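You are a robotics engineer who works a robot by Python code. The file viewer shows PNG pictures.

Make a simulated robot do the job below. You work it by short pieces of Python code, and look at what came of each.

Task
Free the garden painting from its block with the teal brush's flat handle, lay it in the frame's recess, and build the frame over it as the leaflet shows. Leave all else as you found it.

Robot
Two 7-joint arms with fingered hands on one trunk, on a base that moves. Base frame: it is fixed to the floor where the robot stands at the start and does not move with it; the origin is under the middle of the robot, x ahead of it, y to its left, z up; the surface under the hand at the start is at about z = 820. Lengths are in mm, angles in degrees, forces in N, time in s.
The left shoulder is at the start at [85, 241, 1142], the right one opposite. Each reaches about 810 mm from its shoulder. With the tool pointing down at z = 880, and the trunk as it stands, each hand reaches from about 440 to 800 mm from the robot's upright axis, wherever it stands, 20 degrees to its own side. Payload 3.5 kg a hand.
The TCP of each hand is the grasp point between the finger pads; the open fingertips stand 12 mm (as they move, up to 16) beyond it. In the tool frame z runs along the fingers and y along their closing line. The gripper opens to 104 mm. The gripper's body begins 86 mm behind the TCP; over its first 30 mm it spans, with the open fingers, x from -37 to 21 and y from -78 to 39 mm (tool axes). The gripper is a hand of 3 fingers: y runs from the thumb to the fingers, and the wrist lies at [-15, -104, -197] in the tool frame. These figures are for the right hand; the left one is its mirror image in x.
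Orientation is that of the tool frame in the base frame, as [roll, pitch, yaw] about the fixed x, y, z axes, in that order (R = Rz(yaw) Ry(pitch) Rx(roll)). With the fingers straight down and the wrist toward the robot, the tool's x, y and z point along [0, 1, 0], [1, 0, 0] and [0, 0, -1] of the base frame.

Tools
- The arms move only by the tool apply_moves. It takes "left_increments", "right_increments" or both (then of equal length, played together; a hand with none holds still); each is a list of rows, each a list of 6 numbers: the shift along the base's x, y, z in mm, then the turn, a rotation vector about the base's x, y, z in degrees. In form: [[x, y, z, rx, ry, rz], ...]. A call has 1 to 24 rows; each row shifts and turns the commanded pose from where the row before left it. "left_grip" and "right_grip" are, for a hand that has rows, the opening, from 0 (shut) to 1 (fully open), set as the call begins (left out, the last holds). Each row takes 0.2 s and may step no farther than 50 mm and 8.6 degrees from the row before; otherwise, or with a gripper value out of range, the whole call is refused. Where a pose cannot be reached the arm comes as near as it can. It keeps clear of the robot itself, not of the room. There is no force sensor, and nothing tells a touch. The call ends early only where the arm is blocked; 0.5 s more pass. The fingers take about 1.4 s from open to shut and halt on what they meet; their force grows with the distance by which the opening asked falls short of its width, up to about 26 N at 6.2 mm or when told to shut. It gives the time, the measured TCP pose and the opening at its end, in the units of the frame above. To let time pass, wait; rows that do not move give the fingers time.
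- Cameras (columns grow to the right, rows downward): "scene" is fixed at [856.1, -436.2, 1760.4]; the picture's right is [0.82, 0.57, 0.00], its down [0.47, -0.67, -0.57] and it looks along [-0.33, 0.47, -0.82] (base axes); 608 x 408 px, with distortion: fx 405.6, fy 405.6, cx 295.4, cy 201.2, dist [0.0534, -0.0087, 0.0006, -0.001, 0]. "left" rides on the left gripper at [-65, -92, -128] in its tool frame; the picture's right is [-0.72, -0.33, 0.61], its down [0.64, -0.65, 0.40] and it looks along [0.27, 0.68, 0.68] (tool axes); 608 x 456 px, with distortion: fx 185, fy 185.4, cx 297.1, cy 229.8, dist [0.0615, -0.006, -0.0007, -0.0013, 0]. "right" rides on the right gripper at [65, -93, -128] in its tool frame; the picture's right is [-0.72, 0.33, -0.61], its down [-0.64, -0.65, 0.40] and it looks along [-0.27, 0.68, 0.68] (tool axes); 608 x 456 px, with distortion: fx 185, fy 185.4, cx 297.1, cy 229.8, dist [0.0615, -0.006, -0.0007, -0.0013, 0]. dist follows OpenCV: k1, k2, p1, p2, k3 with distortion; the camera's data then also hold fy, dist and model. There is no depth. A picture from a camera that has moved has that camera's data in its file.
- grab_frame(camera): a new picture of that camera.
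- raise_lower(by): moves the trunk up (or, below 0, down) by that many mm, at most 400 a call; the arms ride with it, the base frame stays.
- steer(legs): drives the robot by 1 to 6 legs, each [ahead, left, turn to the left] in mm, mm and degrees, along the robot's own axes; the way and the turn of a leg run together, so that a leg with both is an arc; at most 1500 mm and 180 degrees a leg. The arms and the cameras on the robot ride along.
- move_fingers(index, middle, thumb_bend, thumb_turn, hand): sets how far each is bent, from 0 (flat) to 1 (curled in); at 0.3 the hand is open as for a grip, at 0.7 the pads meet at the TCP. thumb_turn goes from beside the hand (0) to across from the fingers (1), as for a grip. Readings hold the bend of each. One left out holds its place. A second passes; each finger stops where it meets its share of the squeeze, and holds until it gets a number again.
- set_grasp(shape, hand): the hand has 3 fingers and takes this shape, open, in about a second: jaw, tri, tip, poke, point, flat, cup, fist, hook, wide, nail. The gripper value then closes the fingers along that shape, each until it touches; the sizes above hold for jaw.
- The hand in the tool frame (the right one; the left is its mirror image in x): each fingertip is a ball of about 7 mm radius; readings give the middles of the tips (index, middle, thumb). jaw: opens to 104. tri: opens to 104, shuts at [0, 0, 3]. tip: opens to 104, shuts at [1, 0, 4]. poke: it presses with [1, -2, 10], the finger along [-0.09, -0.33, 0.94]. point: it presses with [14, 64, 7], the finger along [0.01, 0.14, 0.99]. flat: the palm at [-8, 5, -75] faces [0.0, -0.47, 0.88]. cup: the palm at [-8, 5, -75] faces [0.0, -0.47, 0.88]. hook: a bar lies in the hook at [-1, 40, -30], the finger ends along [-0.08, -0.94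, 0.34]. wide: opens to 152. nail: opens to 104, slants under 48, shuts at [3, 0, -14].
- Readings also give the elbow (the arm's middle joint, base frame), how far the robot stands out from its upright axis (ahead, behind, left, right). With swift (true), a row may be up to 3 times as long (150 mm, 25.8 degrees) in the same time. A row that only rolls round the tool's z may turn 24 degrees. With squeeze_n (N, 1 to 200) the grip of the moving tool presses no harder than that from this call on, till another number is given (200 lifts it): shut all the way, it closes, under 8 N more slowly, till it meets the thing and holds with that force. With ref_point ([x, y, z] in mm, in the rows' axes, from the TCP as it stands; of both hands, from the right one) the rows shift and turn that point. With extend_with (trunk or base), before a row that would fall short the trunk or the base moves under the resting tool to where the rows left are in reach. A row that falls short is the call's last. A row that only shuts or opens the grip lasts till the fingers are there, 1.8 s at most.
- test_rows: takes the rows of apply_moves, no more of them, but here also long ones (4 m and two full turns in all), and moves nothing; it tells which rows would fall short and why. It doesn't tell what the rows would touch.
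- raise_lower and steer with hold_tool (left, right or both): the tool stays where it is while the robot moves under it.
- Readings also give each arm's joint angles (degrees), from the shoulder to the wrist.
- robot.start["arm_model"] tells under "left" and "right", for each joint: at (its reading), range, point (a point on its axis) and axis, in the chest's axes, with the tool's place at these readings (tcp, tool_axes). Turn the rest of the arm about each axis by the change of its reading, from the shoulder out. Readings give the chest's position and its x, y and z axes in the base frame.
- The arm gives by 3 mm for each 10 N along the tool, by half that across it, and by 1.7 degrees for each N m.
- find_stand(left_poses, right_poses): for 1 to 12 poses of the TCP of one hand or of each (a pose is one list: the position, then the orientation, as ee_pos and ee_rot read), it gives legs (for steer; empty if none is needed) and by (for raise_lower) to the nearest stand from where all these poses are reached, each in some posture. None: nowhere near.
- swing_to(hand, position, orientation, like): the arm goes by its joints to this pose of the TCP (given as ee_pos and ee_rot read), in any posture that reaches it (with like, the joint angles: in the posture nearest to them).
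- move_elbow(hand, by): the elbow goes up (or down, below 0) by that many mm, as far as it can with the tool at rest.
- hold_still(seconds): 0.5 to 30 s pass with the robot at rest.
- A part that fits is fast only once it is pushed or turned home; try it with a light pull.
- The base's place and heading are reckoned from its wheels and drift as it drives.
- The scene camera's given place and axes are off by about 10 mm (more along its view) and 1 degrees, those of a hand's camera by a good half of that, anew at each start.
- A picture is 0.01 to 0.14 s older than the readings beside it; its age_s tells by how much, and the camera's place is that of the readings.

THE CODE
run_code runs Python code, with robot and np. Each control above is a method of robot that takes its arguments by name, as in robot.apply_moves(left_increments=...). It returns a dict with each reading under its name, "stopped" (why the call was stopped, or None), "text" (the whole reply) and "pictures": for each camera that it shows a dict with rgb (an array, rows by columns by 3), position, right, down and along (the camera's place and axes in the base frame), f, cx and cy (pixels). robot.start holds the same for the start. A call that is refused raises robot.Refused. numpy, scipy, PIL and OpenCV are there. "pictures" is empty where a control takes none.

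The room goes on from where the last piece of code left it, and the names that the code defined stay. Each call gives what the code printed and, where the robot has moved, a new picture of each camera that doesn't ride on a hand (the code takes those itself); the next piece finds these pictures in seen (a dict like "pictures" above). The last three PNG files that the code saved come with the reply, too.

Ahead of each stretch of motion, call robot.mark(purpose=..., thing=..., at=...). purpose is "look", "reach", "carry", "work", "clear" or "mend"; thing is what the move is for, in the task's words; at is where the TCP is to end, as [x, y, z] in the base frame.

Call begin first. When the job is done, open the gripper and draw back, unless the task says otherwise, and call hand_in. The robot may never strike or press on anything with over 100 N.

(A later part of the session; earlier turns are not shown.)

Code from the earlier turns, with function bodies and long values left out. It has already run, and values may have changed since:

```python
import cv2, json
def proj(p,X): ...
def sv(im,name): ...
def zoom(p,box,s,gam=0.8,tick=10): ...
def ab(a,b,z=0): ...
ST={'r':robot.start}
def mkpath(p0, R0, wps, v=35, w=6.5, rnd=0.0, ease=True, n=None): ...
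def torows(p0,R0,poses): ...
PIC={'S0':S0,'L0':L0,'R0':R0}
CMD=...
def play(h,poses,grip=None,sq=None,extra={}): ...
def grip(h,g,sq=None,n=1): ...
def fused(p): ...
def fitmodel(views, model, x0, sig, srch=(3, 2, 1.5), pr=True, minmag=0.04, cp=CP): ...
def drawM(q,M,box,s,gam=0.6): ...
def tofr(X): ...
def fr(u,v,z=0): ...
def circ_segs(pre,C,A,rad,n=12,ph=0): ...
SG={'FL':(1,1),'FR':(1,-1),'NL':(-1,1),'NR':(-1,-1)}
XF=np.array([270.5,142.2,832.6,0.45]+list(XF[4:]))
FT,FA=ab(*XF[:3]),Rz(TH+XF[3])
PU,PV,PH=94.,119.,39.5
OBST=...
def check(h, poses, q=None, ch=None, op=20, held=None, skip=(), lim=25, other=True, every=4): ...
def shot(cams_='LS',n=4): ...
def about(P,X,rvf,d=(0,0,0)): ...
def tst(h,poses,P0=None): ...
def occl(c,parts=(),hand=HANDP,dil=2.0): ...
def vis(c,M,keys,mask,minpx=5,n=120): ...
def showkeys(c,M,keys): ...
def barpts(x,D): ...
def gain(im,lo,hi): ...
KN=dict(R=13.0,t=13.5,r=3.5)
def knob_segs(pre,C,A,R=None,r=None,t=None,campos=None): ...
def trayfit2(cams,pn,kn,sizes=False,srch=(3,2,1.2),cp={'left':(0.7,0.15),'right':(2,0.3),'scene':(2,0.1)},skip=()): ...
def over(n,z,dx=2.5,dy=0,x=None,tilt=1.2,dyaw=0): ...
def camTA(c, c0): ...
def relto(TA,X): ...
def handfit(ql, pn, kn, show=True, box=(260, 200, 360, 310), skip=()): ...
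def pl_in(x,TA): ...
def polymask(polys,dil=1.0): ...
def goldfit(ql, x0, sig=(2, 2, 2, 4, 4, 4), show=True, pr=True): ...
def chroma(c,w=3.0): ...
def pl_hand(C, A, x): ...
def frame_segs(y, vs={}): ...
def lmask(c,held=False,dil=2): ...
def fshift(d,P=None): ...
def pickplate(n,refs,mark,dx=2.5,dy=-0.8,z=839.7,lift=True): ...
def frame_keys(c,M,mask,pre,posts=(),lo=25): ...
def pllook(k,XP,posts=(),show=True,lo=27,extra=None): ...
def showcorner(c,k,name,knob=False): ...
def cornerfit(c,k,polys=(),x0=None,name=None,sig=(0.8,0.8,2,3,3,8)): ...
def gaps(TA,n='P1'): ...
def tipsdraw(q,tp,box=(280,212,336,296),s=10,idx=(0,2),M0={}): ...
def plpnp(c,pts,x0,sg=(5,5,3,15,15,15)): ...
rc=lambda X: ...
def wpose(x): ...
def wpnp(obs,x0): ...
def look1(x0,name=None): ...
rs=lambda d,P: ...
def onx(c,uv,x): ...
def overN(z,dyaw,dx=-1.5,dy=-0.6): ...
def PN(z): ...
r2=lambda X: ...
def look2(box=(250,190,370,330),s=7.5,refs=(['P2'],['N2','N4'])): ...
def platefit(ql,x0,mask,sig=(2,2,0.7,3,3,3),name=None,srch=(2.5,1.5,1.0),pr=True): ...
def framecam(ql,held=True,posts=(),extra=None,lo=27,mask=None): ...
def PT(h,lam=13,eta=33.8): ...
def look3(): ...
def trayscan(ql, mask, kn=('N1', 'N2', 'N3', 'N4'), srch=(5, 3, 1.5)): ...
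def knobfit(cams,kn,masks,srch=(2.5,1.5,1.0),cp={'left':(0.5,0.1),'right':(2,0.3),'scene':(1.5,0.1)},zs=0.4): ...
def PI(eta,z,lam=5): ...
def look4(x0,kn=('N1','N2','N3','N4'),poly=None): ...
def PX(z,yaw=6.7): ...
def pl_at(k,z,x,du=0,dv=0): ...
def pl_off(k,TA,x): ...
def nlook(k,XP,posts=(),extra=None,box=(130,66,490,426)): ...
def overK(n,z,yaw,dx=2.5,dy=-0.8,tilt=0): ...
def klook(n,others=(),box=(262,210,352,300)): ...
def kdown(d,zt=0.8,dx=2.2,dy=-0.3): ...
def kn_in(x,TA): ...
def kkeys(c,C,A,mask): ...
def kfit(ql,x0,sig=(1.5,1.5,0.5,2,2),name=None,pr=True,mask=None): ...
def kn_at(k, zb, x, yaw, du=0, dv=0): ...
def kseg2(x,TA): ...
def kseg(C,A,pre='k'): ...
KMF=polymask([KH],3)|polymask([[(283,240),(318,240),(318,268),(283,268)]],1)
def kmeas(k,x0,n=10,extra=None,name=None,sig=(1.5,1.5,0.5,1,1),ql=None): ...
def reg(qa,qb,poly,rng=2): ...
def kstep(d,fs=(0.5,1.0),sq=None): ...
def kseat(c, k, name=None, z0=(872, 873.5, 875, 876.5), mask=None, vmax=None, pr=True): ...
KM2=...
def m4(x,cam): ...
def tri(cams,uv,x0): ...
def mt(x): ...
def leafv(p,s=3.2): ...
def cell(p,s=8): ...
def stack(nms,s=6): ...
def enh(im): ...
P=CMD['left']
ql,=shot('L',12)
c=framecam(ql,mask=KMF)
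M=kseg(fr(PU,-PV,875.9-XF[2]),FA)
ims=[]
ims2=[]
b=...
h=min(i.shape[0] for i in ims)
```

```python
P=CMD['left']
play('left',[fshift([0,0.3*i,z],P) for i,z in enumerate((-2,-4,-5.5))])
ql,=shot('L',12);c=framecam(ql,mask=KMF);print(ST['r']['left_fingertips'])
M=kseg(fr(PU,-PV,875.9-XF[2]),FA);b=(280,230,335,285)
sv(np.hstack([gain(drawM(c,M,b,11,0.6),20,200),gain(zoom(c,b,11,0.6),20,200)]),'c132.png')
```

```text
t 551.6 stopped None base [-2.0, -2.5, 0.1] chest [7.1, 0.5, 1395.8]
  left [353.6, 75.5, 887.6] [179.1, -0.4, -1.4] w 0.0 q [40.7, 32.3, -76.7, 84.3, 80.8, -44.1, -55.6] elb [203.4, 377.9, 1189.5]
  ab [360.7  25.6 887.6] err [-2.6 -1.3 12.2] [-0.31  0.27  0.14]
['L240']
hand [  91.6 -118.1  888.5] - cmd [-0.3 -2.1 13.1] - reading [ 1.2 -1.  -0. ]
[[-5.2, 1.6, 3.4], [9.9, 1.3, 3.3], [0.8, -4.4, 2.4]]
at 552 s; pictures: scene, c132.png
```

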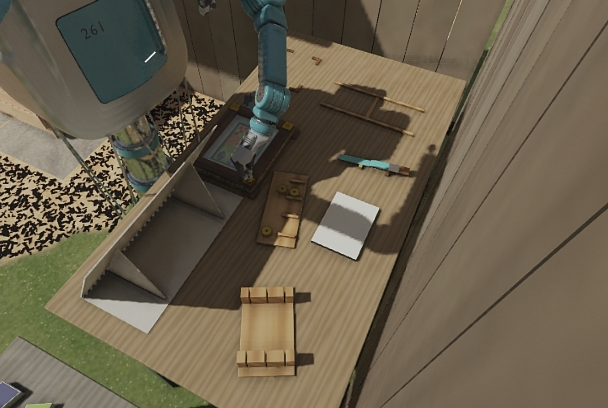

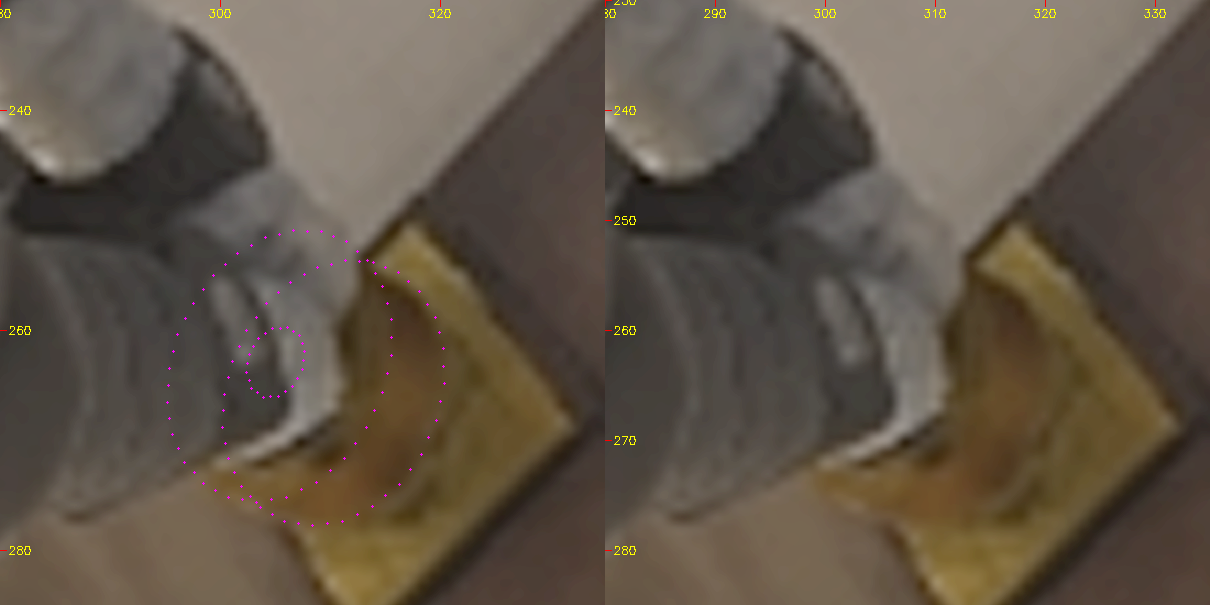

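```python
print(list(OBST)); print([ (j['range']) for j in robot.start['arm_model']['left']['joints']] if 'joints' in robot.start['arm_model']['left'] else robot.start['arm_model']['left'])
XG=np.array([2.4,1.0,1.0,0,0])
def kpose(k,ztop,yaw,x=XG): return kn_at(k,ztop-KN['t'],x,yaw)
for ys in (np.arange(-100,-20,10),np.arange(-100,-200,-10)):
    po=[kpose('FR',876,y) for y in ys];print(ys)
    q=np.array(ST['r']['left_joint angles'])
    for y,P in zip(ys,po):
        print(y,end=' ');q=check('left',[P],q=q,op=35,every=1,lim=30,skip=[k for k in OBST if k not in('leaflet',)and 'leaf' not in k and 'rib' not in k and 'stand' not in k])
    print(tst('left',po))
```

```text
['table', 'frame', 'tray', 'rails', 'brush', 'block', 'fence', 'leaflet', 'gusset1', 'gusset1b', 'gusset2', 'postFL', 'postFR', 'postNL', 'postNR', 'rack', 'railF', 'railN', 'railR', 'railL']
{'at': [87.52, 62.81, -24.61, 116.15, 78.4, -115.17, 38.47], 'range': [[-66.0, 170.0], [-23.0, 147.0], [-147.0, 147.0], [2.0, 144.0], [-164.0, 164.0], [-115.0, 115.0], [-172.0, 172.0]], 'point': [[20.0, 173.5, 0.0], [20.0, 240.5, 0.0], [61.3, 321.0, -1.8], [169.5, 503.3, 19.7], [201.2, 473.7, 102.6], [232.7, 367.2, 255.9], [273.2, 367.2, 218.7]], 'axis': [[0.0, -1.0, 0.0], [0.0432, 0.0, 0.9991], [-0.4565, -0.8895, 0.0197], [0.79, -0.4155, -0.4509], [-0.1662, 0.5628, -0.8097], [-0.4193, -0.7835, -0.4585], [-0.7371, -0.001, 0.6758]], 'slides': [False, False, False, False, False, False, False], 'tcp': [371.3, 352.3, 81.0], 'tool_axes': [[-0.0014, 1.0, 0.0], [0.9833, 0.0013, 0.182], [0.182, 0.0003, -0.9833]]}
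[-100  -90  -80  -70  -60  -50  -40  -30]
-100    0 [363  25 877] [ 40  31 -77  82  81 -44 -57] 0.0
  clearances {}
-90    0 [363  25 877] [ 37  32 -75  86  70 -41 -41] 0.0
  clearances {}
-80    0 [363  24 877] [ 34  34 -73  90  57 -38 -24] 0.0
  clearances {}
-70    0 [363  24 877] [ 33  35 -75  94  43 -37  -3] 0.0
  clearances {}
-60    0 [363  24 877] [ 30  34 -74  96  29 -39  16] 0.0
  clearances {}
-50    0 [363  23 877] [ 28  33 -73  98  17 -43  32] 0.0
  clearances {}
-40    0 [363  23 877] [ 26  32 -73 100   8 -49  46] 0.0
  clearances {'leaflet': (28.3, 0, 'h18')}
-30    0 [363  22 877] [ 26  30 -75 100   1 -56  59] 0.0
  clearances {'leaflet': (12.9, 0, 'h18')}
every row is in reach
[-100 -110 -120 -130 -140 -150 -160 -170 -180 -190]
-100    0 [363  25 877] [ 40  31 -77  82  81 -44 -57] 0.0
  clearances {}
-110    0 [364  26 877] [ 43  28 -78  77  88 -50 -70] 0.0
  clearances {}
-120    0 [364  26 877] [ 45  25 -78  72  92 -57 -81] 0.0
  clearances {}
-130    0 [364  26 877] [ 48  22 -82  66  97 -62 -92] 0.0
  clearances {}
-140    0 [365  26 877] [  51   18  -86   60  100  -67 -101] 0.0
  clearances {}
-150    0 [365  27 877] [  53   14  -87   55  100  -73 -111] 0.0
  clearances {}
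-160    0 [366  27 877] [  55   10  -91   49  102  -77 -120] 0.0
  clearances {}
-170    0 [366  26 877] [  56    6  -93   43  101  -81 -128] 0.0
  clearances {}
-180    0 [366  26 877] [  57    1  -95   38   99  -85 -137] 0.0
  clearances {}
-190    0 [367  26 877] [  57   -2  -98   34   97  -89 -145] 0.0
  clearances {}
every row is in reach
at 552 s; pictures: scene
```

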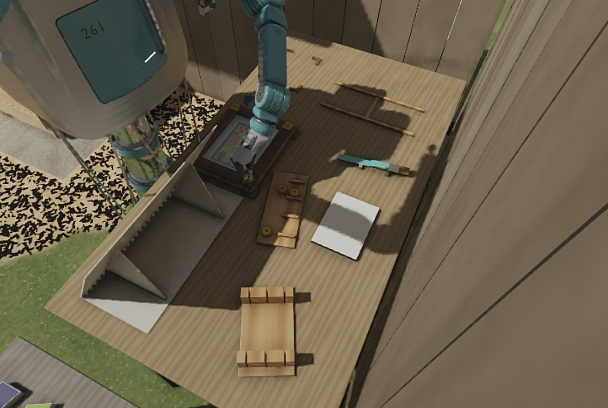

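```python
robot.mark(purpose='reach',thing='first round knob',at=kpose('FR',876,-60)[0].tolist())
P=CMD['left'];play('left',[fshift([0,0,z],P) for z in (7,14,18)])
XG=np.array([2.3,0.8,0.8,0,0])
po=mkpath(*CMD['left'],[kpose('FR',893,-66,XG),kpose('FR',886,-60,XG)],v=8,w=7,rnd=0.6)
print(len(po),tst('left',po));play('left',po,grip=0.35)
ql,=shot('L',12);c=framecam(ql,held=False)
x=kseat(c,'FR','c133.png',mask=occl(ql,[],dil=1.0),z0=(873,875,876.5));print(ST['r']['left_fingertips'])
```

```text
t 552.7 stopped None base [-1.9, -2.5, 0.1] chest [9.5, -0.4, 1395.8]
  left [355.3, 78.4, 894.4] [179.5, -0.5, -1.5] w 0.0 q [41.0, 33.5, -76.6, 86.7, 79.5, -44.8, -53.6] elb [204.7, 386.0, 1190.6]
  ab [362.8  28.2 894.4] err [-0.6  1.3  1. ] [0.07 0.1  0.05]
8 every row is in reach
t 554.7 stopped None base [-1.9, -2.5, 0.1] chest [9.5, -0.4, 1396.4]
  left [356.1, 75.6, 887.1] [179.9, 0.1, 38.5] w 34.9 q [24.6, 33.5, -65.1, 98.9, 30.3, -43.2, 8.7] elb [143.2, 384.5, 1154.4]
  ab [363.2  25.3 887.1] err [0.1 1.8 0.3] [-0.14  0.04  0.05]
['L241']
hand [  91.4 -120.5  887.9] - cmd [-0.3 -1.   1.1] - reading [-0.  -1.9  0.3]
seat fits [[-0.0, -0.1, 875.2], [-0.1, -0.1, 875.7], [-0.1, -0.1, 875.9]] in hand [ 2.9  0.1 12.2]
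[[-7.2, 26.2, 4.3], [10.6, 24.9, 3.1], [-0.1, -26.5, 2.4]]
at 555 s; pictures: scene, c133.png
```

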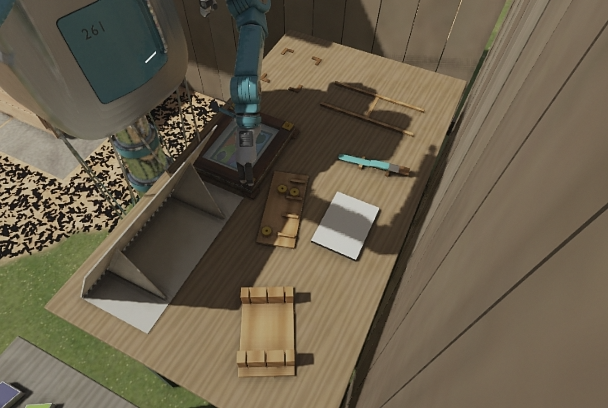

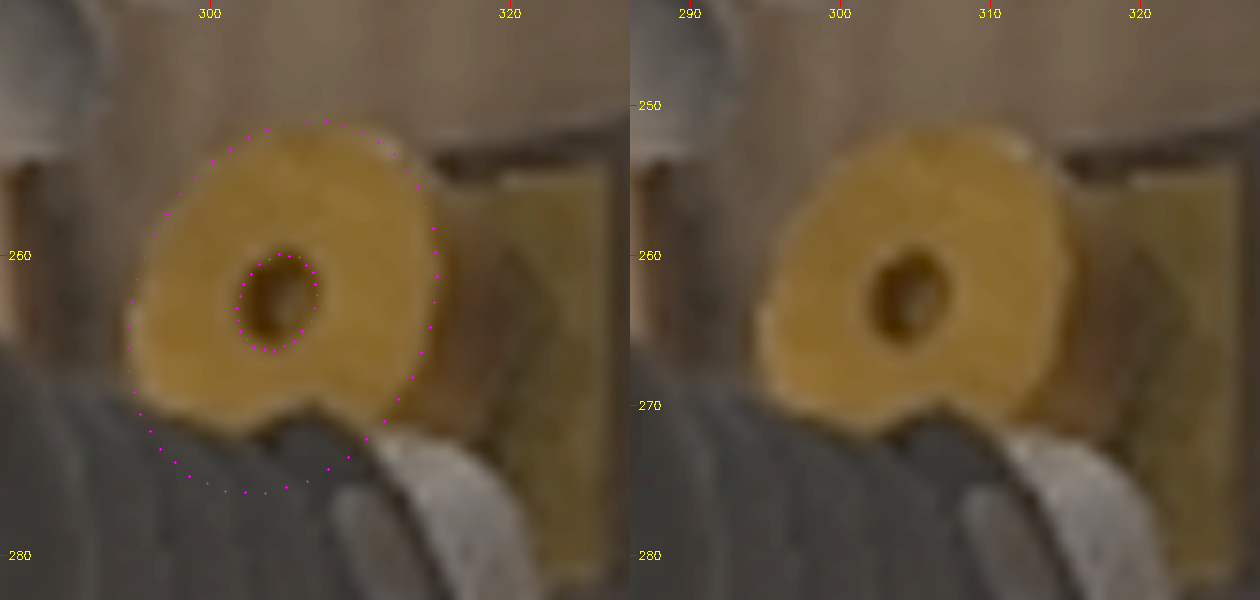

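```python
kdown(np.array([2.9,0.1,12.1]),zt=0.8,dx=2.3,dy=0.3)
grip('left',0,3)
qa,=shot('L',10);ca=framecam(qa,mask=KMF)
P=CMD['left'];robot.mark(purpose='work',thing='first round knob',at=fshift([0,0,5])[0].tolist())
play('left',[fshift([0,0,z],P) for z in (2,4,5.5)])
qb,=shot('L',10);cb=framecam(qb,mask=KMF)
xa=kseat(ca,'FR',mask=KM2,z0=(875,876.5));xb=kseat(cb,'FR',mask=KM2,z0=(875.8,878,880.5))
b=(272,230,332,290);sv(np.hstack([gain(drawM(c_,kseg(fr(PU,-PV,875.8-XF[2]),FA),b,11,0.6),20,200) for c_ in (ca,cb)]),'c134.png')
```

```text
t 555.8 stopped None base [-1.9, -2.5, 0.1] chest [9.4, -0.4, 1396.4]
  left [355.1, 75.3, 876.2] [179.9, 0.2, 38.3] w 34.9 q [24.2, 32.8, -65.5, 96.5, 30.2, -41.3, 7.8] elb [145.9, 381.9, 1154.8]
  ab [362.1  25.1 876.2] err [-1.3  1.2  0.7] [-0.19  0.12 -0.15]
t 557.4 stopped None base [-1.9, -2.5, 0.1] chest [9.4, -0.6, 1396.4]
  left [355.2, 74.8, 876.5] [179.9, 0.2, 38.3] w 15.0 q [24.2, 32.8, -65.5, 96.5, 30.2, -41.3, 7.9] elb [145.9, 381.9, 1154.8]
  ab [362.2  24.6 876.5] err [-1.3  0.7  1. ] [-0.19  0.12 -0.15]
  tips [[-6.6, 15.6, 4.2], [10.8, 16.4, 5.5], [-0.9, -17.3, 3.1]] bend [0.63, 0.63, 0.64, 1.0]
['L242']
hand [  91.2 -120.   876.1] - cmd [-0.8 -1.1  0.6] - reading [ 0.2 -1.7 -0.2]
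t 558.4 stopped None base [-1.9, -2.5, 0.1] chest [9.3, -0.3, 1396.4]
  left [355.4, 74.6, 880.9] [179.8, 0.2, 38.3] w 14.1 q [24.3, 33.1, -65.2, 97.8, 30.2, -42.3, 8.2] elb [146.3, 381.5, 1152.8]
  ab [362.3  24.4 880.9] err [-1.1  0.5 -0.1] [-0.27  0.07 -0.15]
['L243']
hand [  90.9 -120.1  882.2] - cmd [-1.1 -1.1  1.2] - reading [ 0.3 -1.   0.2]
seat fits [[-0.1, -0.1, 875.5], [-0.1, -0.1, 875.5]] in hand [2.8 0.6 0.6]
seat fits [[0.1, -0.0, 878.7], [0.1, 0.0, 878.9], [-0.0, -0.0, 879.0]] in hand [3.3 0.6 3.2]
at 558 s; pictures: scene, c134.png
```

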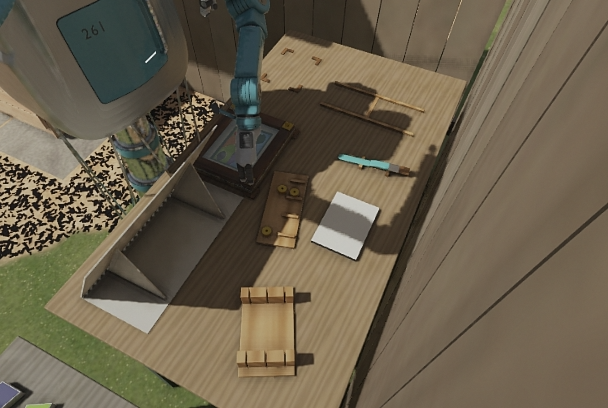

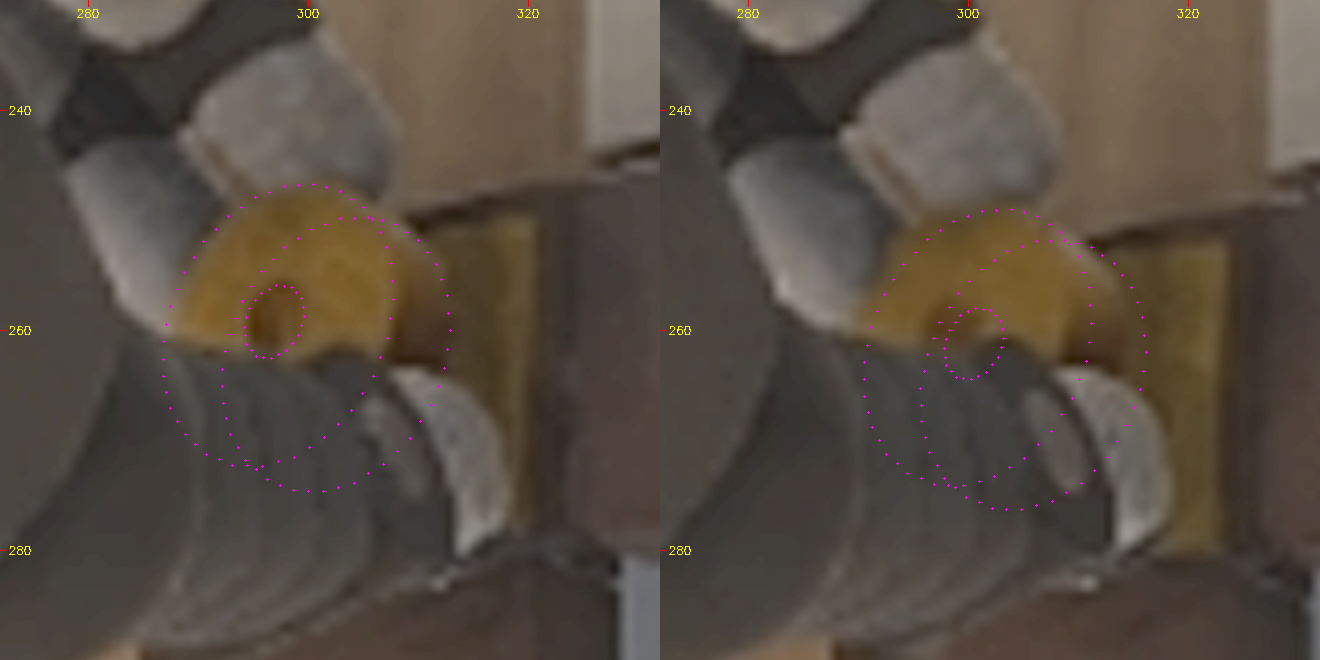

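```python
P=CMD['left'];robot.mark(purpose='work',thing='first round knob',at=fshift([0,0,-7])[0].tolist())
play('left',[fshift([0.3,0.3,z],P) for z in (-2.5,-5,-6.5)])
qa,=shot('L',10);ca=framecam(qa,mask=KMF);xa=kseat(ca,'FR',mask=KM2,z0=(875,876.5))
def turnpath(k,ang,dz,P=None,step=8.2,off=(0,0)):
    P=CMD['left'] if P is None else P;X=fr(SG[k][0]*PU+off[0],SG[k][1]*PV+off[1],0);n=int(np.ceil(abs(ang)/step+1.2));sp=np.ones(n);sp[0]=sp[-1]=0.4;f=np.cumsum(sp)/sp.sum()
    return [about(P,X,[0,0,ang*t],[0,0,dz*t]) for t in f]
po=turnpath('FR',-120,-2.5,off=(0.5,0.5));print(len(po),tst('left',po),np.round(relto(CMD['left'],fr(PU,-PV,43)),1))
```

```text
t 559.4 stopped None base [-1.9, -2.5, 0.1] chest [8.4, -0.2, 1395.5]
  left [357.1, 72.9, 876.3] [179.8, 0.2, 38.3] w 14.6 q [24.3, 32.6, -65.5, 96.3, 30.4, -41.2, 7.7] elb [144.0, 376.5, 1155.1]
  ab [363.8  22.5 876.3] err [ 0.  -1.8  1.8] [-0.27  0.07 -0.15]
['L244']
hand [  91.8 -120.6  876.7] - cmd [-0.6 -1.9  2.2] - reading [-0.3 -1.1 -0.2]
seat fits [[0.0, 0.0, 875.5], [0.0, 0.0, 875.5]] in hand [ 2.8 -0.3  1.2]
16 every row is in reach [ 1.3  1.1 -1.1]
at 559 s; pictures: scene
```

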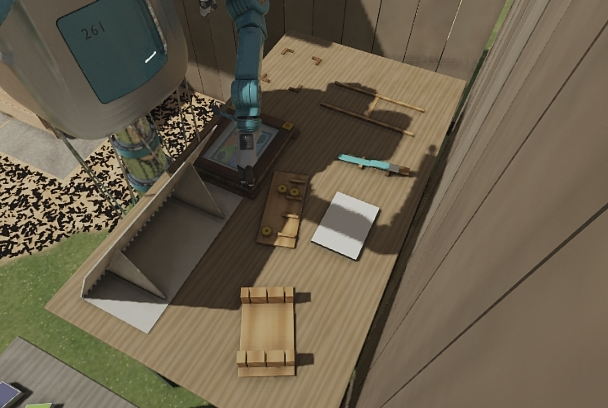

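```python
def turnp(k,y0,y1,z0,z1,offs,x=(2.5,0.8,1.2,0,0),step=8.2):
    # offs: {yaw:(du,dv)} aim of the turning axis; z: aim of the knob's top
    n=int(np.ceil(abs(y1-y0)/step+1.2));sp=np.ones(n);sp[0]=sp[-1]=0.4;f=np.cumsum(sp)/sp.sum();ys=sorted(offs);o=[]
    for t in f:
        y=y0+(y1-y0)*t;du,dv=[np.interp(y,ys,[offs[q][i] for q in ys]) for i in (0,1)];o.append(kn_at(k,z0+(z1-z0)*t-KN['t'],np.array(x),y,du,dv))
    return o
po=turnp('FR',-60,-180,873.3,871.5,{-60:(0.8,0.9),-100:(-0.4,0.4),-180:(-0.4,0.2)})
print(np.round(FA.T@(po[0][0]-CMD['left'][0]),1),tst('left',po))
play('left',po,grip=0,sq=14)
qa,=shot('L',10);ca=framecam(qa,mask=KMF);xa=kseat(ca,'FR','c135.png',mask=KM2,z0=(873,875,876.5));print(ST['r']['left_fingertips'])
sv(drawM(ca,showkeys(ca,ca['M'],ca['K']),(0,0,608,456),2,0.6),'c136.png')
```

```text
[-0.2  0.1 -0. ] every row is in reach
t 563.1 stopped None base [-1.9, -2.5, 0.1] chest [8.8, 0.3, 1395.2]
  left [359.3, 79.4, 874.6] [179.8, 0.1, -81.2] w 14.4 q [55.0, 2.3, -90.2, 39.3, 94.5, -87.1, -136.1] elb [273.1, 221.9, 1216.4]
  ab [366.9  28.6 874.6] err [1.  2.  1.9] [0.1  0.2  0.35]
['L245']
hand [  94.9 -115.9  875.8] - cmd [0.5 0.4 3.1] - reading [-1.  -1.9  0.5]
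seat fits [[0.1, -0.3, 874.9], [0.1, -0.3, 875.0], [0.1, -0.2, 875.0]] in hand [3.4 0.8 0.8]
[[-6.0, 14.3, 2.8], [11.2, 14.5, 4.1], [-1.0, -16.7, 2.9]]
at 563 s; pictures: scene, c135.png, c136.png
```

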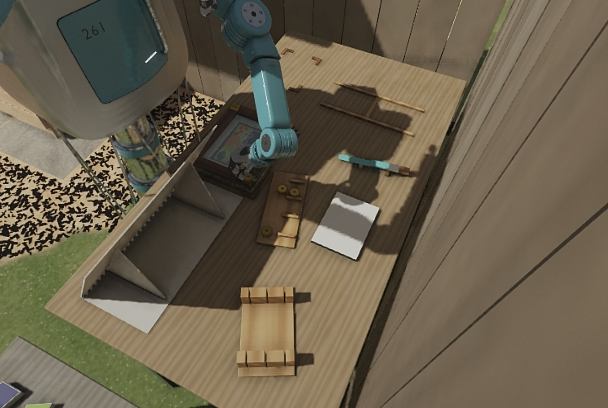

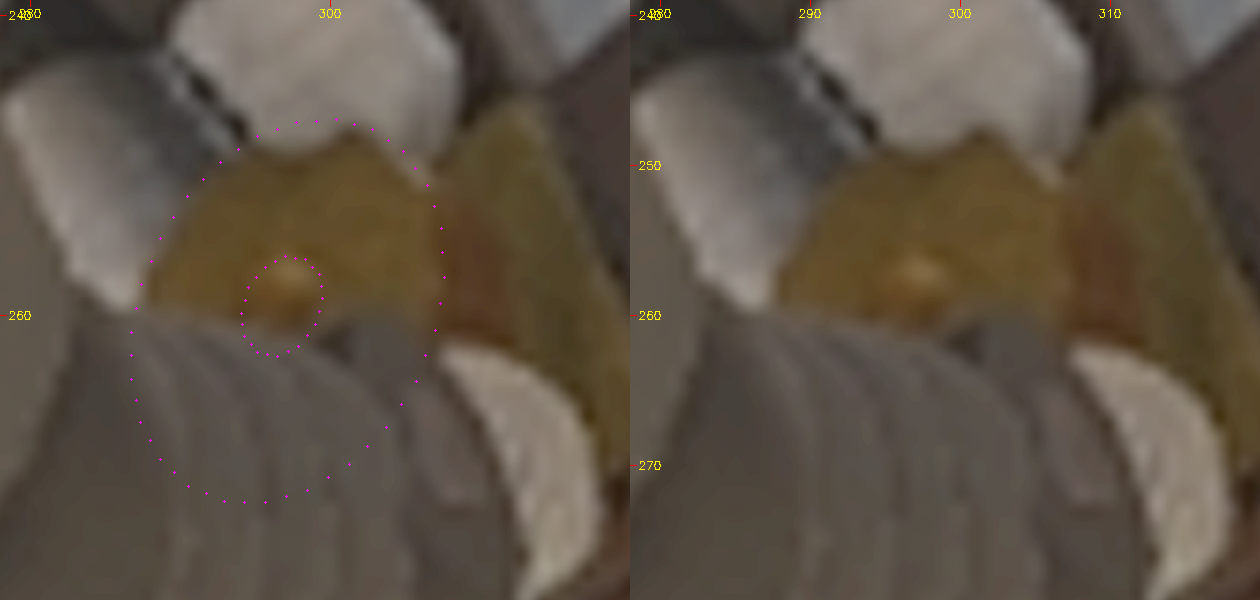

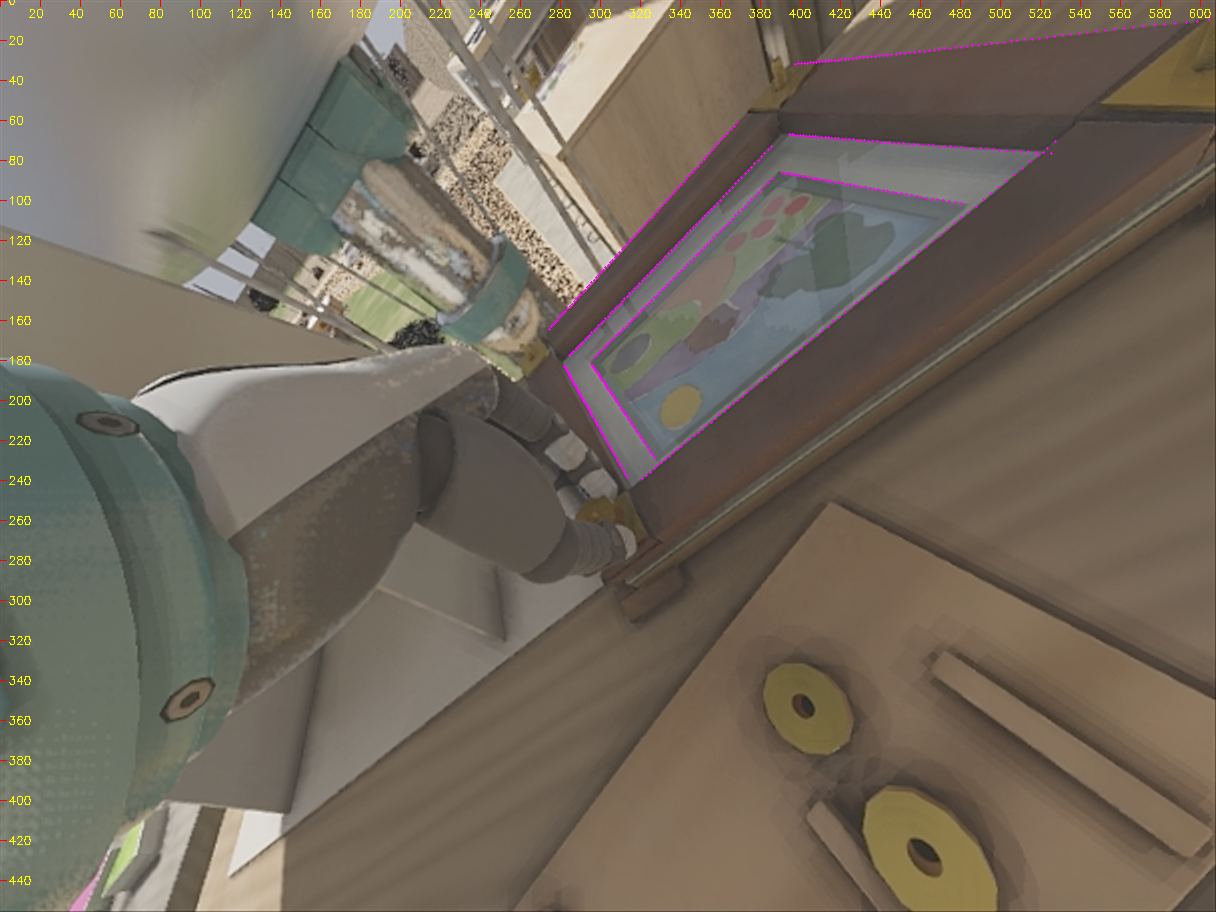

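```python
P=CMD['left'];robot.mark(purpose='work',thing='first round knob',at=fshift([0,0,8])[0].tolist())
play('left',[fshift([0,0,z],P) for z in (1.5,3,5,7,8.5)],grip=0,sq=3)
qb,=shot('L',10);cb=framecam(qb,mask=KMF);xb=kseat(cb,'FR',mask=KM2,z0=(874,875.8,878,880.5))
b=(272,230,332,290);sv(np.hstack([gain(drawM(c_,kseg(fr(PU,-PV,875.0-XF[2]),FA),b,11,0.6),20,200) for c_ in (ca,cb)]),'c137.png')
```

```text
t 564.6 stopped None base [-1.9, -2.5, 0.1] chest [9.7, 0.6, 1395.8]
  left [359.7, 77.4, 880.2] [179.9, 0.1, -81.3] w 14.3 q [55.3, 3.1, -89.9, 41.4, 94.4, -87.4, -134.8] elb [273.4, 228.2, 1218.1]
  ab [367.   26.6 880.2] err [ 1.2 -0.1 -1. ] [0.1  0.1  0.25]
['L246']
hand [  95.2 -116.6  880.8] - cmd [ 0.8 -0.3 -0.4] - reading [-0.9 -0.5  0.2]
seat fits [[0.1, -0.1, 874.9], [0.1, -0.1, 875.2], [0.1, -0.1, 875.6], [0.0, 0.0, 877.1]] in hand [2.5 1.1 5.4]
at 565 s; pictures: scene, c137.png
```

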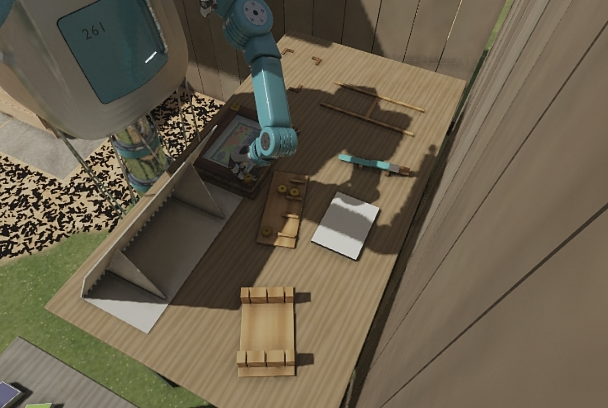

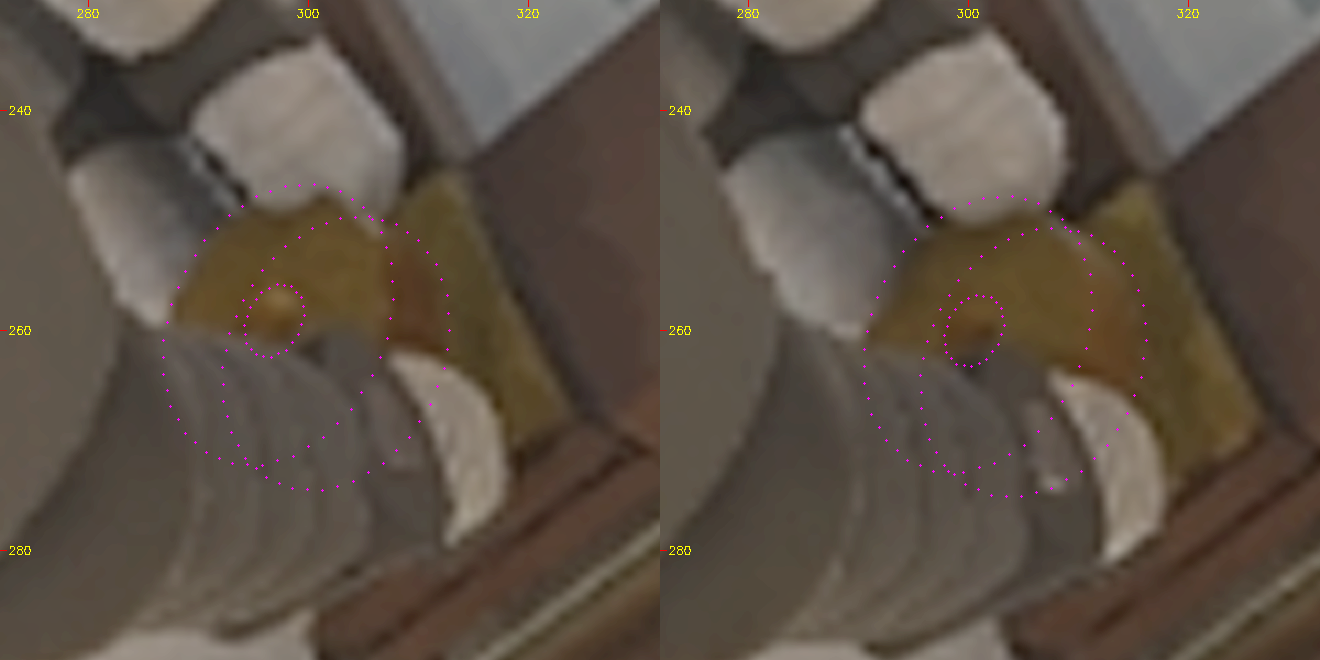

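```python
OFF={'FR':{-55:(0.8,0.9),-100:(-0.4,0.4),-185:(-0.6,0.2)}}
P0=kn_at('FR',876-14,np.array([2.5,0.8,1.2,0,0]),-180)
po=turnp('FR',-180,-55,876,875,OFF['FR'],step=16)
rows=torows(*P0,po);print(np.round(rows,2))
for rw,kw in ((rows,{}),([[0,0,0,0,0,16]]*3,{}),([[0,0,0,0,0,16]]*3,{'ref_point':[1,2,0]}),(rows,{'swift':True})):
    try: print(robot.test_rows(left_increments=rw,**kw)['text'][:200])
    except Exception as ex: print('EX',ex)
print(np.round(CMD['left'][1],4))
```

```text
[[-0.86  0.17 -0.05  0.    0.    5.68]
 [-0.62 -0.   -0.11  0.    0.   14.2 ]
 [-0.59 -0.16 -0.11  0.    0.   14.2 ]
 [-0.52 -0.31 -0.11  0.    0.   14.2 ]
 [-0.42 -0.43 -0.11  0.    0.   14.2 ]
 [-0.29 -0.53 -0.11  0.    0.   14.2 ]
 [ 0.1  -0.45 -0.11  0.    0.   14.2 ]
 [ 0.34 -0.44 -0.11  0.    0.   14.2 ]
 [ 0.5  -0.42 -0.11  0.    0.   14.2 ]
 [ 0.24 -0.16 -0.05  0.    0.    5.68]]
every row is in reach
left fingertips at the last pose, as now bent (base frame): [[361.0, 59.0, 877.0], [375.0, 70.0, 876.0], [345.0, 87.0, 878.0]]
every row is in reach
left fingertips at the last pose, as now bent (base frame): [[344.0, 68.0, 878.0], [359.0, 58.0, 877.0], [368.0, 91.0, 879.0]]
every row is in reach
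left fingertips at the last pose, as now bent (base frame): [[346.0, 68.0, 878.0], [361.0, 57.0, 877.0], [370.0, 91.0, 879.0]]
every row is in reach
left fingertips at the last pose, as now bent (base frame): [[361.0, 59.0, 877.0], [375.0, 70.0, 876.0], [345.0, 87.0, 878.0]]
[[ 0.1469 -0.9891  0.    ]
 [-0.9891 -0.1469  0.    ]
 [ 0.      0.     -1.    ]]
at 565 s; pictures: scene
```

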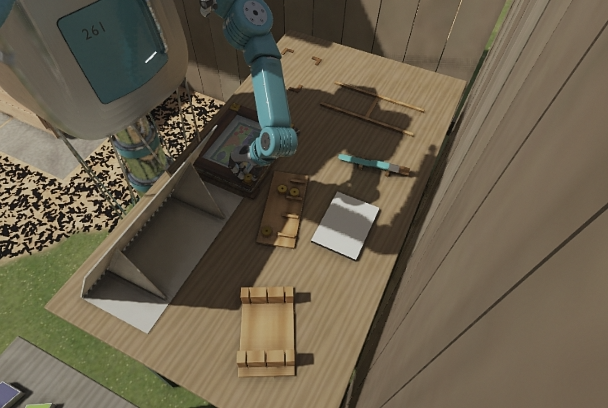

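```python
def playq(po,g,sq=None):
    try: return play('left',po,grip=g,sq=sq)
    except robot.Refused as ex:
        print('refused:',str(ex)[:160]);return play('left',po,grip=g,sq=sq,extra={'swift':True})
def kheight(k,name=None,z0=(872,873.5,875),extra=None,open_=True):
    ql,=shot('L',12);m=occl(ql,[],dil=1.0);c=framecam(ql,held=False,extra=(polymask([[(283,240),(322,240),(322,280),(283,280)]],1) if extra is None else extra|polymask([[(283,240),(322,240),(322,280),(283,280)]],1)))
    x=kseat(c,k,name,mask=m if open_ else KM2,z0=z0);return x,c
robot.mark(purpose='work',thing='first round knob',at=kpose('FR',875,-55)[0].tolist())
po=turnp('FR',-180,-55,880,874.3,OFF['FR'],step=16)
playq(po,0.33)
x,c=kheight('FR','c138.png',z0=(873.5,875,876))
```

```text
t 567.1 stopped None base [-1.9, -2.5, 0.1] chest [9.4, 0.4, 1396.3]
  left [357.2, 74.4, 876.8] [179.7, 0.1, 43.9] w 33.9 q [24.0, 32.7, -66.5, 97.5, 23.3, -42.4, 18.1] elb [143.0, 377.5, 1153.4]
  ab [364.1  24.  876.8] err [ 0.4 -0.1  1.3] [-0.3  -0.09  0.45]
['L247']
hand [  93.4 -119.7  877.1] - cmd [ 1.1 -0.8  1.6] - reading [ 0.2 -0.7 -0.1]
seat fits [[0.0, 0.0, 873.5], [0.0, 0.0, 875.0], [0.0, 0.0, 876.0]] in hand [ 0.9 -0.2  2.1]
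at 567 s; pictures: scene, c138.png
```

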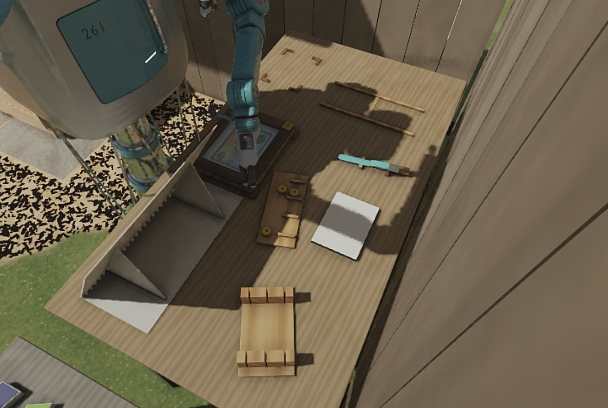

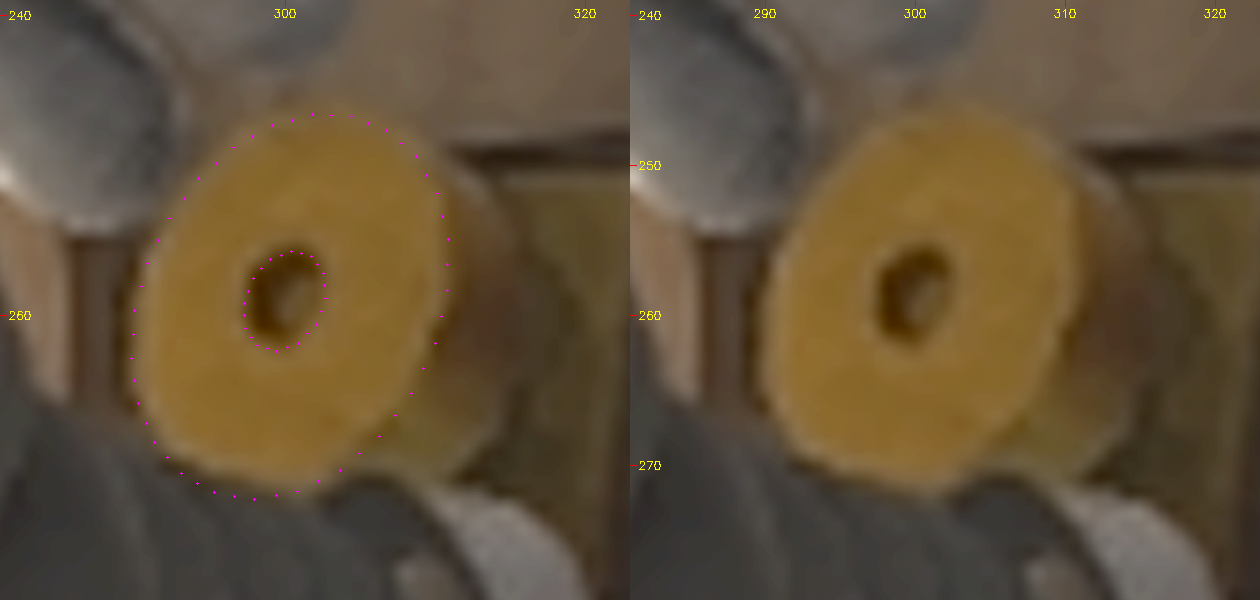

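```python
KO=[[(0,170),(250,170),(303,228),(306,238),(303,243),(296,244),(293.5,250),(290,255),(284,256),(281,262),(0,456)],[(270,262),(286,264.5),(292,270),(298,272),(304,269.5),(310,270.5),(316,272),(322,281),(322,292),(290,305),(260,305),(200,275)]]
KMO=polymask(KO,0)
def kseat2(c,k,name=None,mask=None,z0=(872.5,874,875.5),sxy=0.25,R=12.15):
    m=KMO if mask is None else mask
    f=lambda x:(lambda C:{**circ_segs('ko',C,FA,x[3]*1.003,24),**circ_segs('kh',C,FA,x[4]*1.012,12)})(fr(SG[k][0]*PU+x[0],SG[k][1]*PV+x[1],x[2]-XF[2]));out=[]
    for z in z0:
        x0=[0,0,z,R,3.25];M=f(x0);K=vis(c,M,['ko%d'%i for i in range(24)],m,minpx=0.3)
        x,cs=fitmodel([(c,K,3,0.3)],f,x0,(sxy,sxy,5,0.15,0.1),srch=(2,1.3,1.0,1.0),minmag=0.015,cp={'left':(0.01,0.005)},pr=False);out.append(x)
    x=np.median(out,0);print(c.get('name',''),'top',np.round(np.array(out)[:,2],2),'x',np.round(x,2),'in hand',np.round(relto(c['TA'],fr(SG[k][0]*PU+x[0],SG[k][1]*PV+x[1],x[2]-XF[2])),1))
    if name:
        u=proj(c,[fr(SG[k][0]*PU,SG[k][1]*PV,x[2]-XF[2])])[0];b=(int(u[0])-18,int(u[1])-20,int(u[0])+24,int(u[1])+20)
        sv(np.hstack([gain(drawM(c,f(x),b,15,0.6),20,200),gain(zoom(c,b,15,0.6),20,200)]),name)
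    return x
x=kseat2(c,'FR','c139.png')
q41=fused(PIC['L241']);c41=framecam(q41,held=False,extra=polymask([[(283,240),(322,240),(322,280),(283,280)]],1));x=kseat2(c41,'FR','c140.png')
```

```text
L247 top [875.34 875.32 875.35] x [-1.3000e-01 -2.8000e-01  8.7534e+02  1.2190e+01  3.2500e+00] in hand [ 0.6 -0.1  1.8]
hand [  91.3 -120.5  888. ] - cmd [-1.  -1.6 12.5] - reading [-0.  -1.9  0.3]
 top [875.67 875.66 875.67] x [-6.0000e-02 -1.0000e-01  8.7567e+02  1.2180e+01  3.2500e+00] in hand [ 3.   0.1 12.3]
at 567 s; pictures: c139.png, c140.png
```

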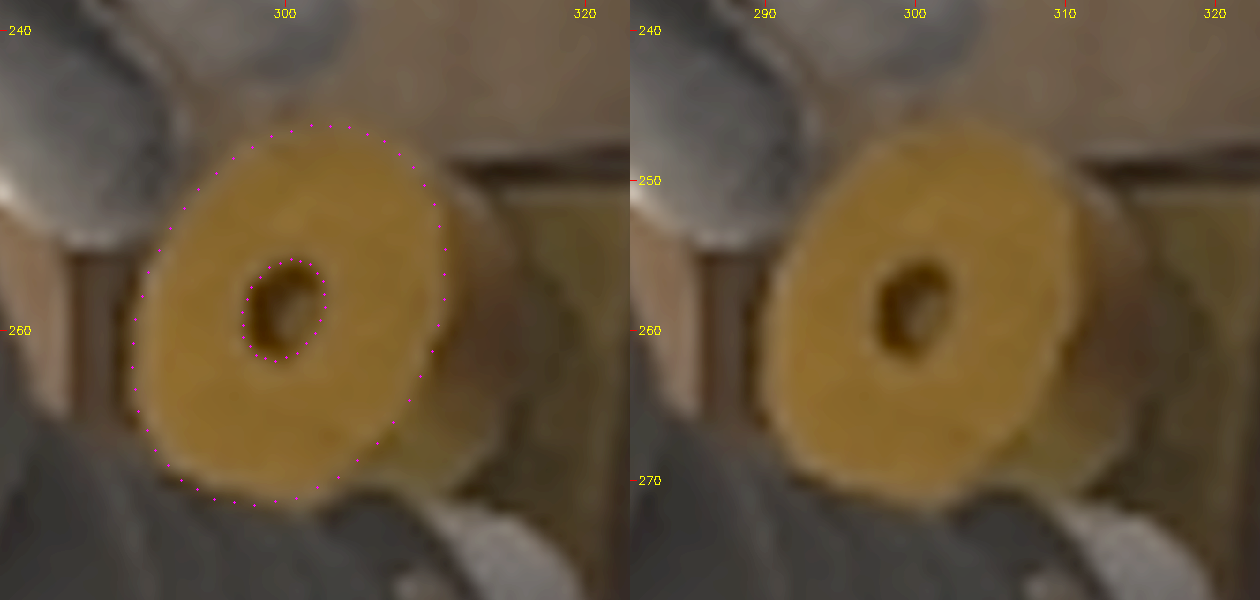

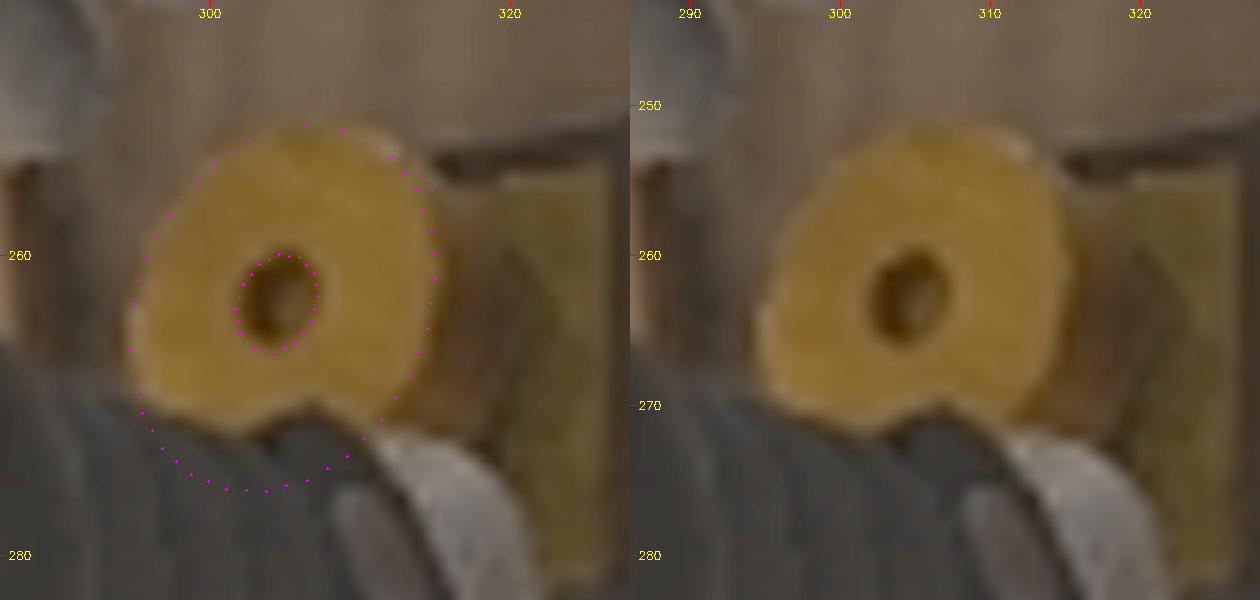

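```python
np.set_printoptions(suppress=True)
OFFB={'FR':{-55:(-0.5,0.7),-100:(-0.6,0.4),-190:(-0.6,0.2)}};OFF['FR']={-55:(-0.2,0.8),-100:(-0.4,0.4),-190:(-0.6,0.2)}
HK={'FR':[875.67,875.34]};EX=polymask([[(283,240),(322,240),(322,280),(283,280)]],1)
def kh(k,name=None,extra=None,n=10,z=None):
    ql,=shot('L',n);c=framecam(ql,held=False,extra=EX if extra is None else EX|extra);c['name']=ql['name'];z=HK[k][-1] if z is None else z
    x=kseat2(c,k,name,z0=(z-1.2,z-0.4,z+0.3));HK[k].append(round(float(x[2]),2));return x,c
def stroke(k,y0,y1,z,sq=14,step=12.5):
    playq([CMD['left']]+turnp(k,y0,y1,z,z-0.3,OFF[k],step=step),0,sq)
def back(k,y0,y1,z0,z1,step=17):
    playq(turnp(k,y0,y1,z0,z1,OFFB[k],step=step),0.33)
def hole(c,k,z):
    u=proj(c,[fr(SG[k][0]*PU,SG[k][1]*PV,z-XF[2])])[0];return gain(zoom(c,(u[0]-16,u[1]-16,u[0]+24,u[1]+20),10,0.6,0),20,200)
ims=[hole(c41,'FR',875.67),hole(c,'FR',875.34)]
for i in range(2):
    z=HK['FR'][-1]-1.0
    robot.mark(purpose='work',thing='first round knob',at=kpose('FR',z,-190)[0].tolist());stroke('FR',-55,-190,z)
    robot.mark(purpose='work',thing='first round knob',at=kpose('FR',z,-55)[0].tolist());back('FR',-190,-55,z-0.3,z-0.4)
    x,c=kh('FR');ims.append(hole(c,'FR',x[2]))
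    if abs(x[0])>1 or abs(x[1])>1: break
print(HK);sv(np.hstack([i[:355,:395] for i in ims]),'c141.png')
```

```text
t 570.8 stopped None base [-1.9, -2.5, 0.1] chest [9.7, 0.4, 1395.9]
  left [358.1, 78.3, 874.9] [179.8, 0.1, -91.6] w 13.9 q [55.8, -1.5, -93.1, 35.6, 92.7, -90.1, -144.3] elb [270.0, 203.2, 1219.2]
  ab [365.5  27.7 874.9] err [-0.5  1.2 -0.3] [ 0.13  0.18 -0.05]
t 573.2 stopped None base [-1.9, -2.5, 0.1] chest [9.5, 0.1, 1396.0]
  left [355.7, 72.0, 875.4] [179.9, 0.2, 43.5] w 35.2 q [26.5, 33.4, -70.3, 97.7, 22.8, -41.6, 21.3] elb [150.1, 387.7, 1158.1]
  ab [362.3  21.8 875.4] err [-0.2 -2.   0.3] [-0.2   0.1   0.05]
['L248']
hand [  90.8 -121.2  876.2] - cmd [-0.2 -2.1  1.1] - reading [-0.1 -0.3  0.3]
L248 top [874.85 874.75 874.78] x [ -0.03  -0.04 874.78  12.2    3.25] in hand [3.8 0.  1.4]
t 577.0 stopped None base [-1.9, -2.5, 0.1] chest [9.5, 0.6, 1396.0]
  left [358.9, 78.3, 875.9] [180.0, 0.0, -91.6] w 16.7 q [57.8, -1.3, -99.5, 36.4, 99.0, -87.7, -144.0] elb [274.9, 205.7, 1223.3]
  ab [366.3  27.6 875.9] err [0.3 1.1 1.2] [ 0.    0.   -0.05]
t 579.4 stopped None base [-1.9, -2.5, 0.1] chest [9.6, 0.3, 1395.5]
  left [356.3, 72.7, 875.7] [179.9, 0.1, 43.6] w 35.4 q [26.7, 33.6, -70.7, 97.8, 22.4, -41.6, 22.0] elb [150.2, 383.2, 1157.6]
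  ab [363.   22.4 875.7] err [ 0.5 -1.4  1.1] [-0.14  0.02  0.15]
['L249']
hand [  91.5 -119.6  875.7] - cmd [ 0.5 -0.5  1.2] - reading [-0.5 -0.2  0.4]
L249 top [874.54 874.52 874.53] x [ -0.06  -0.11 874.53  12.19   3.25] in hand [2.3 1.  1.2]
{'FR': [875.67, 875.34, 874.78, 874.53]}
at 579 s; pictures: scene, c141.png
```

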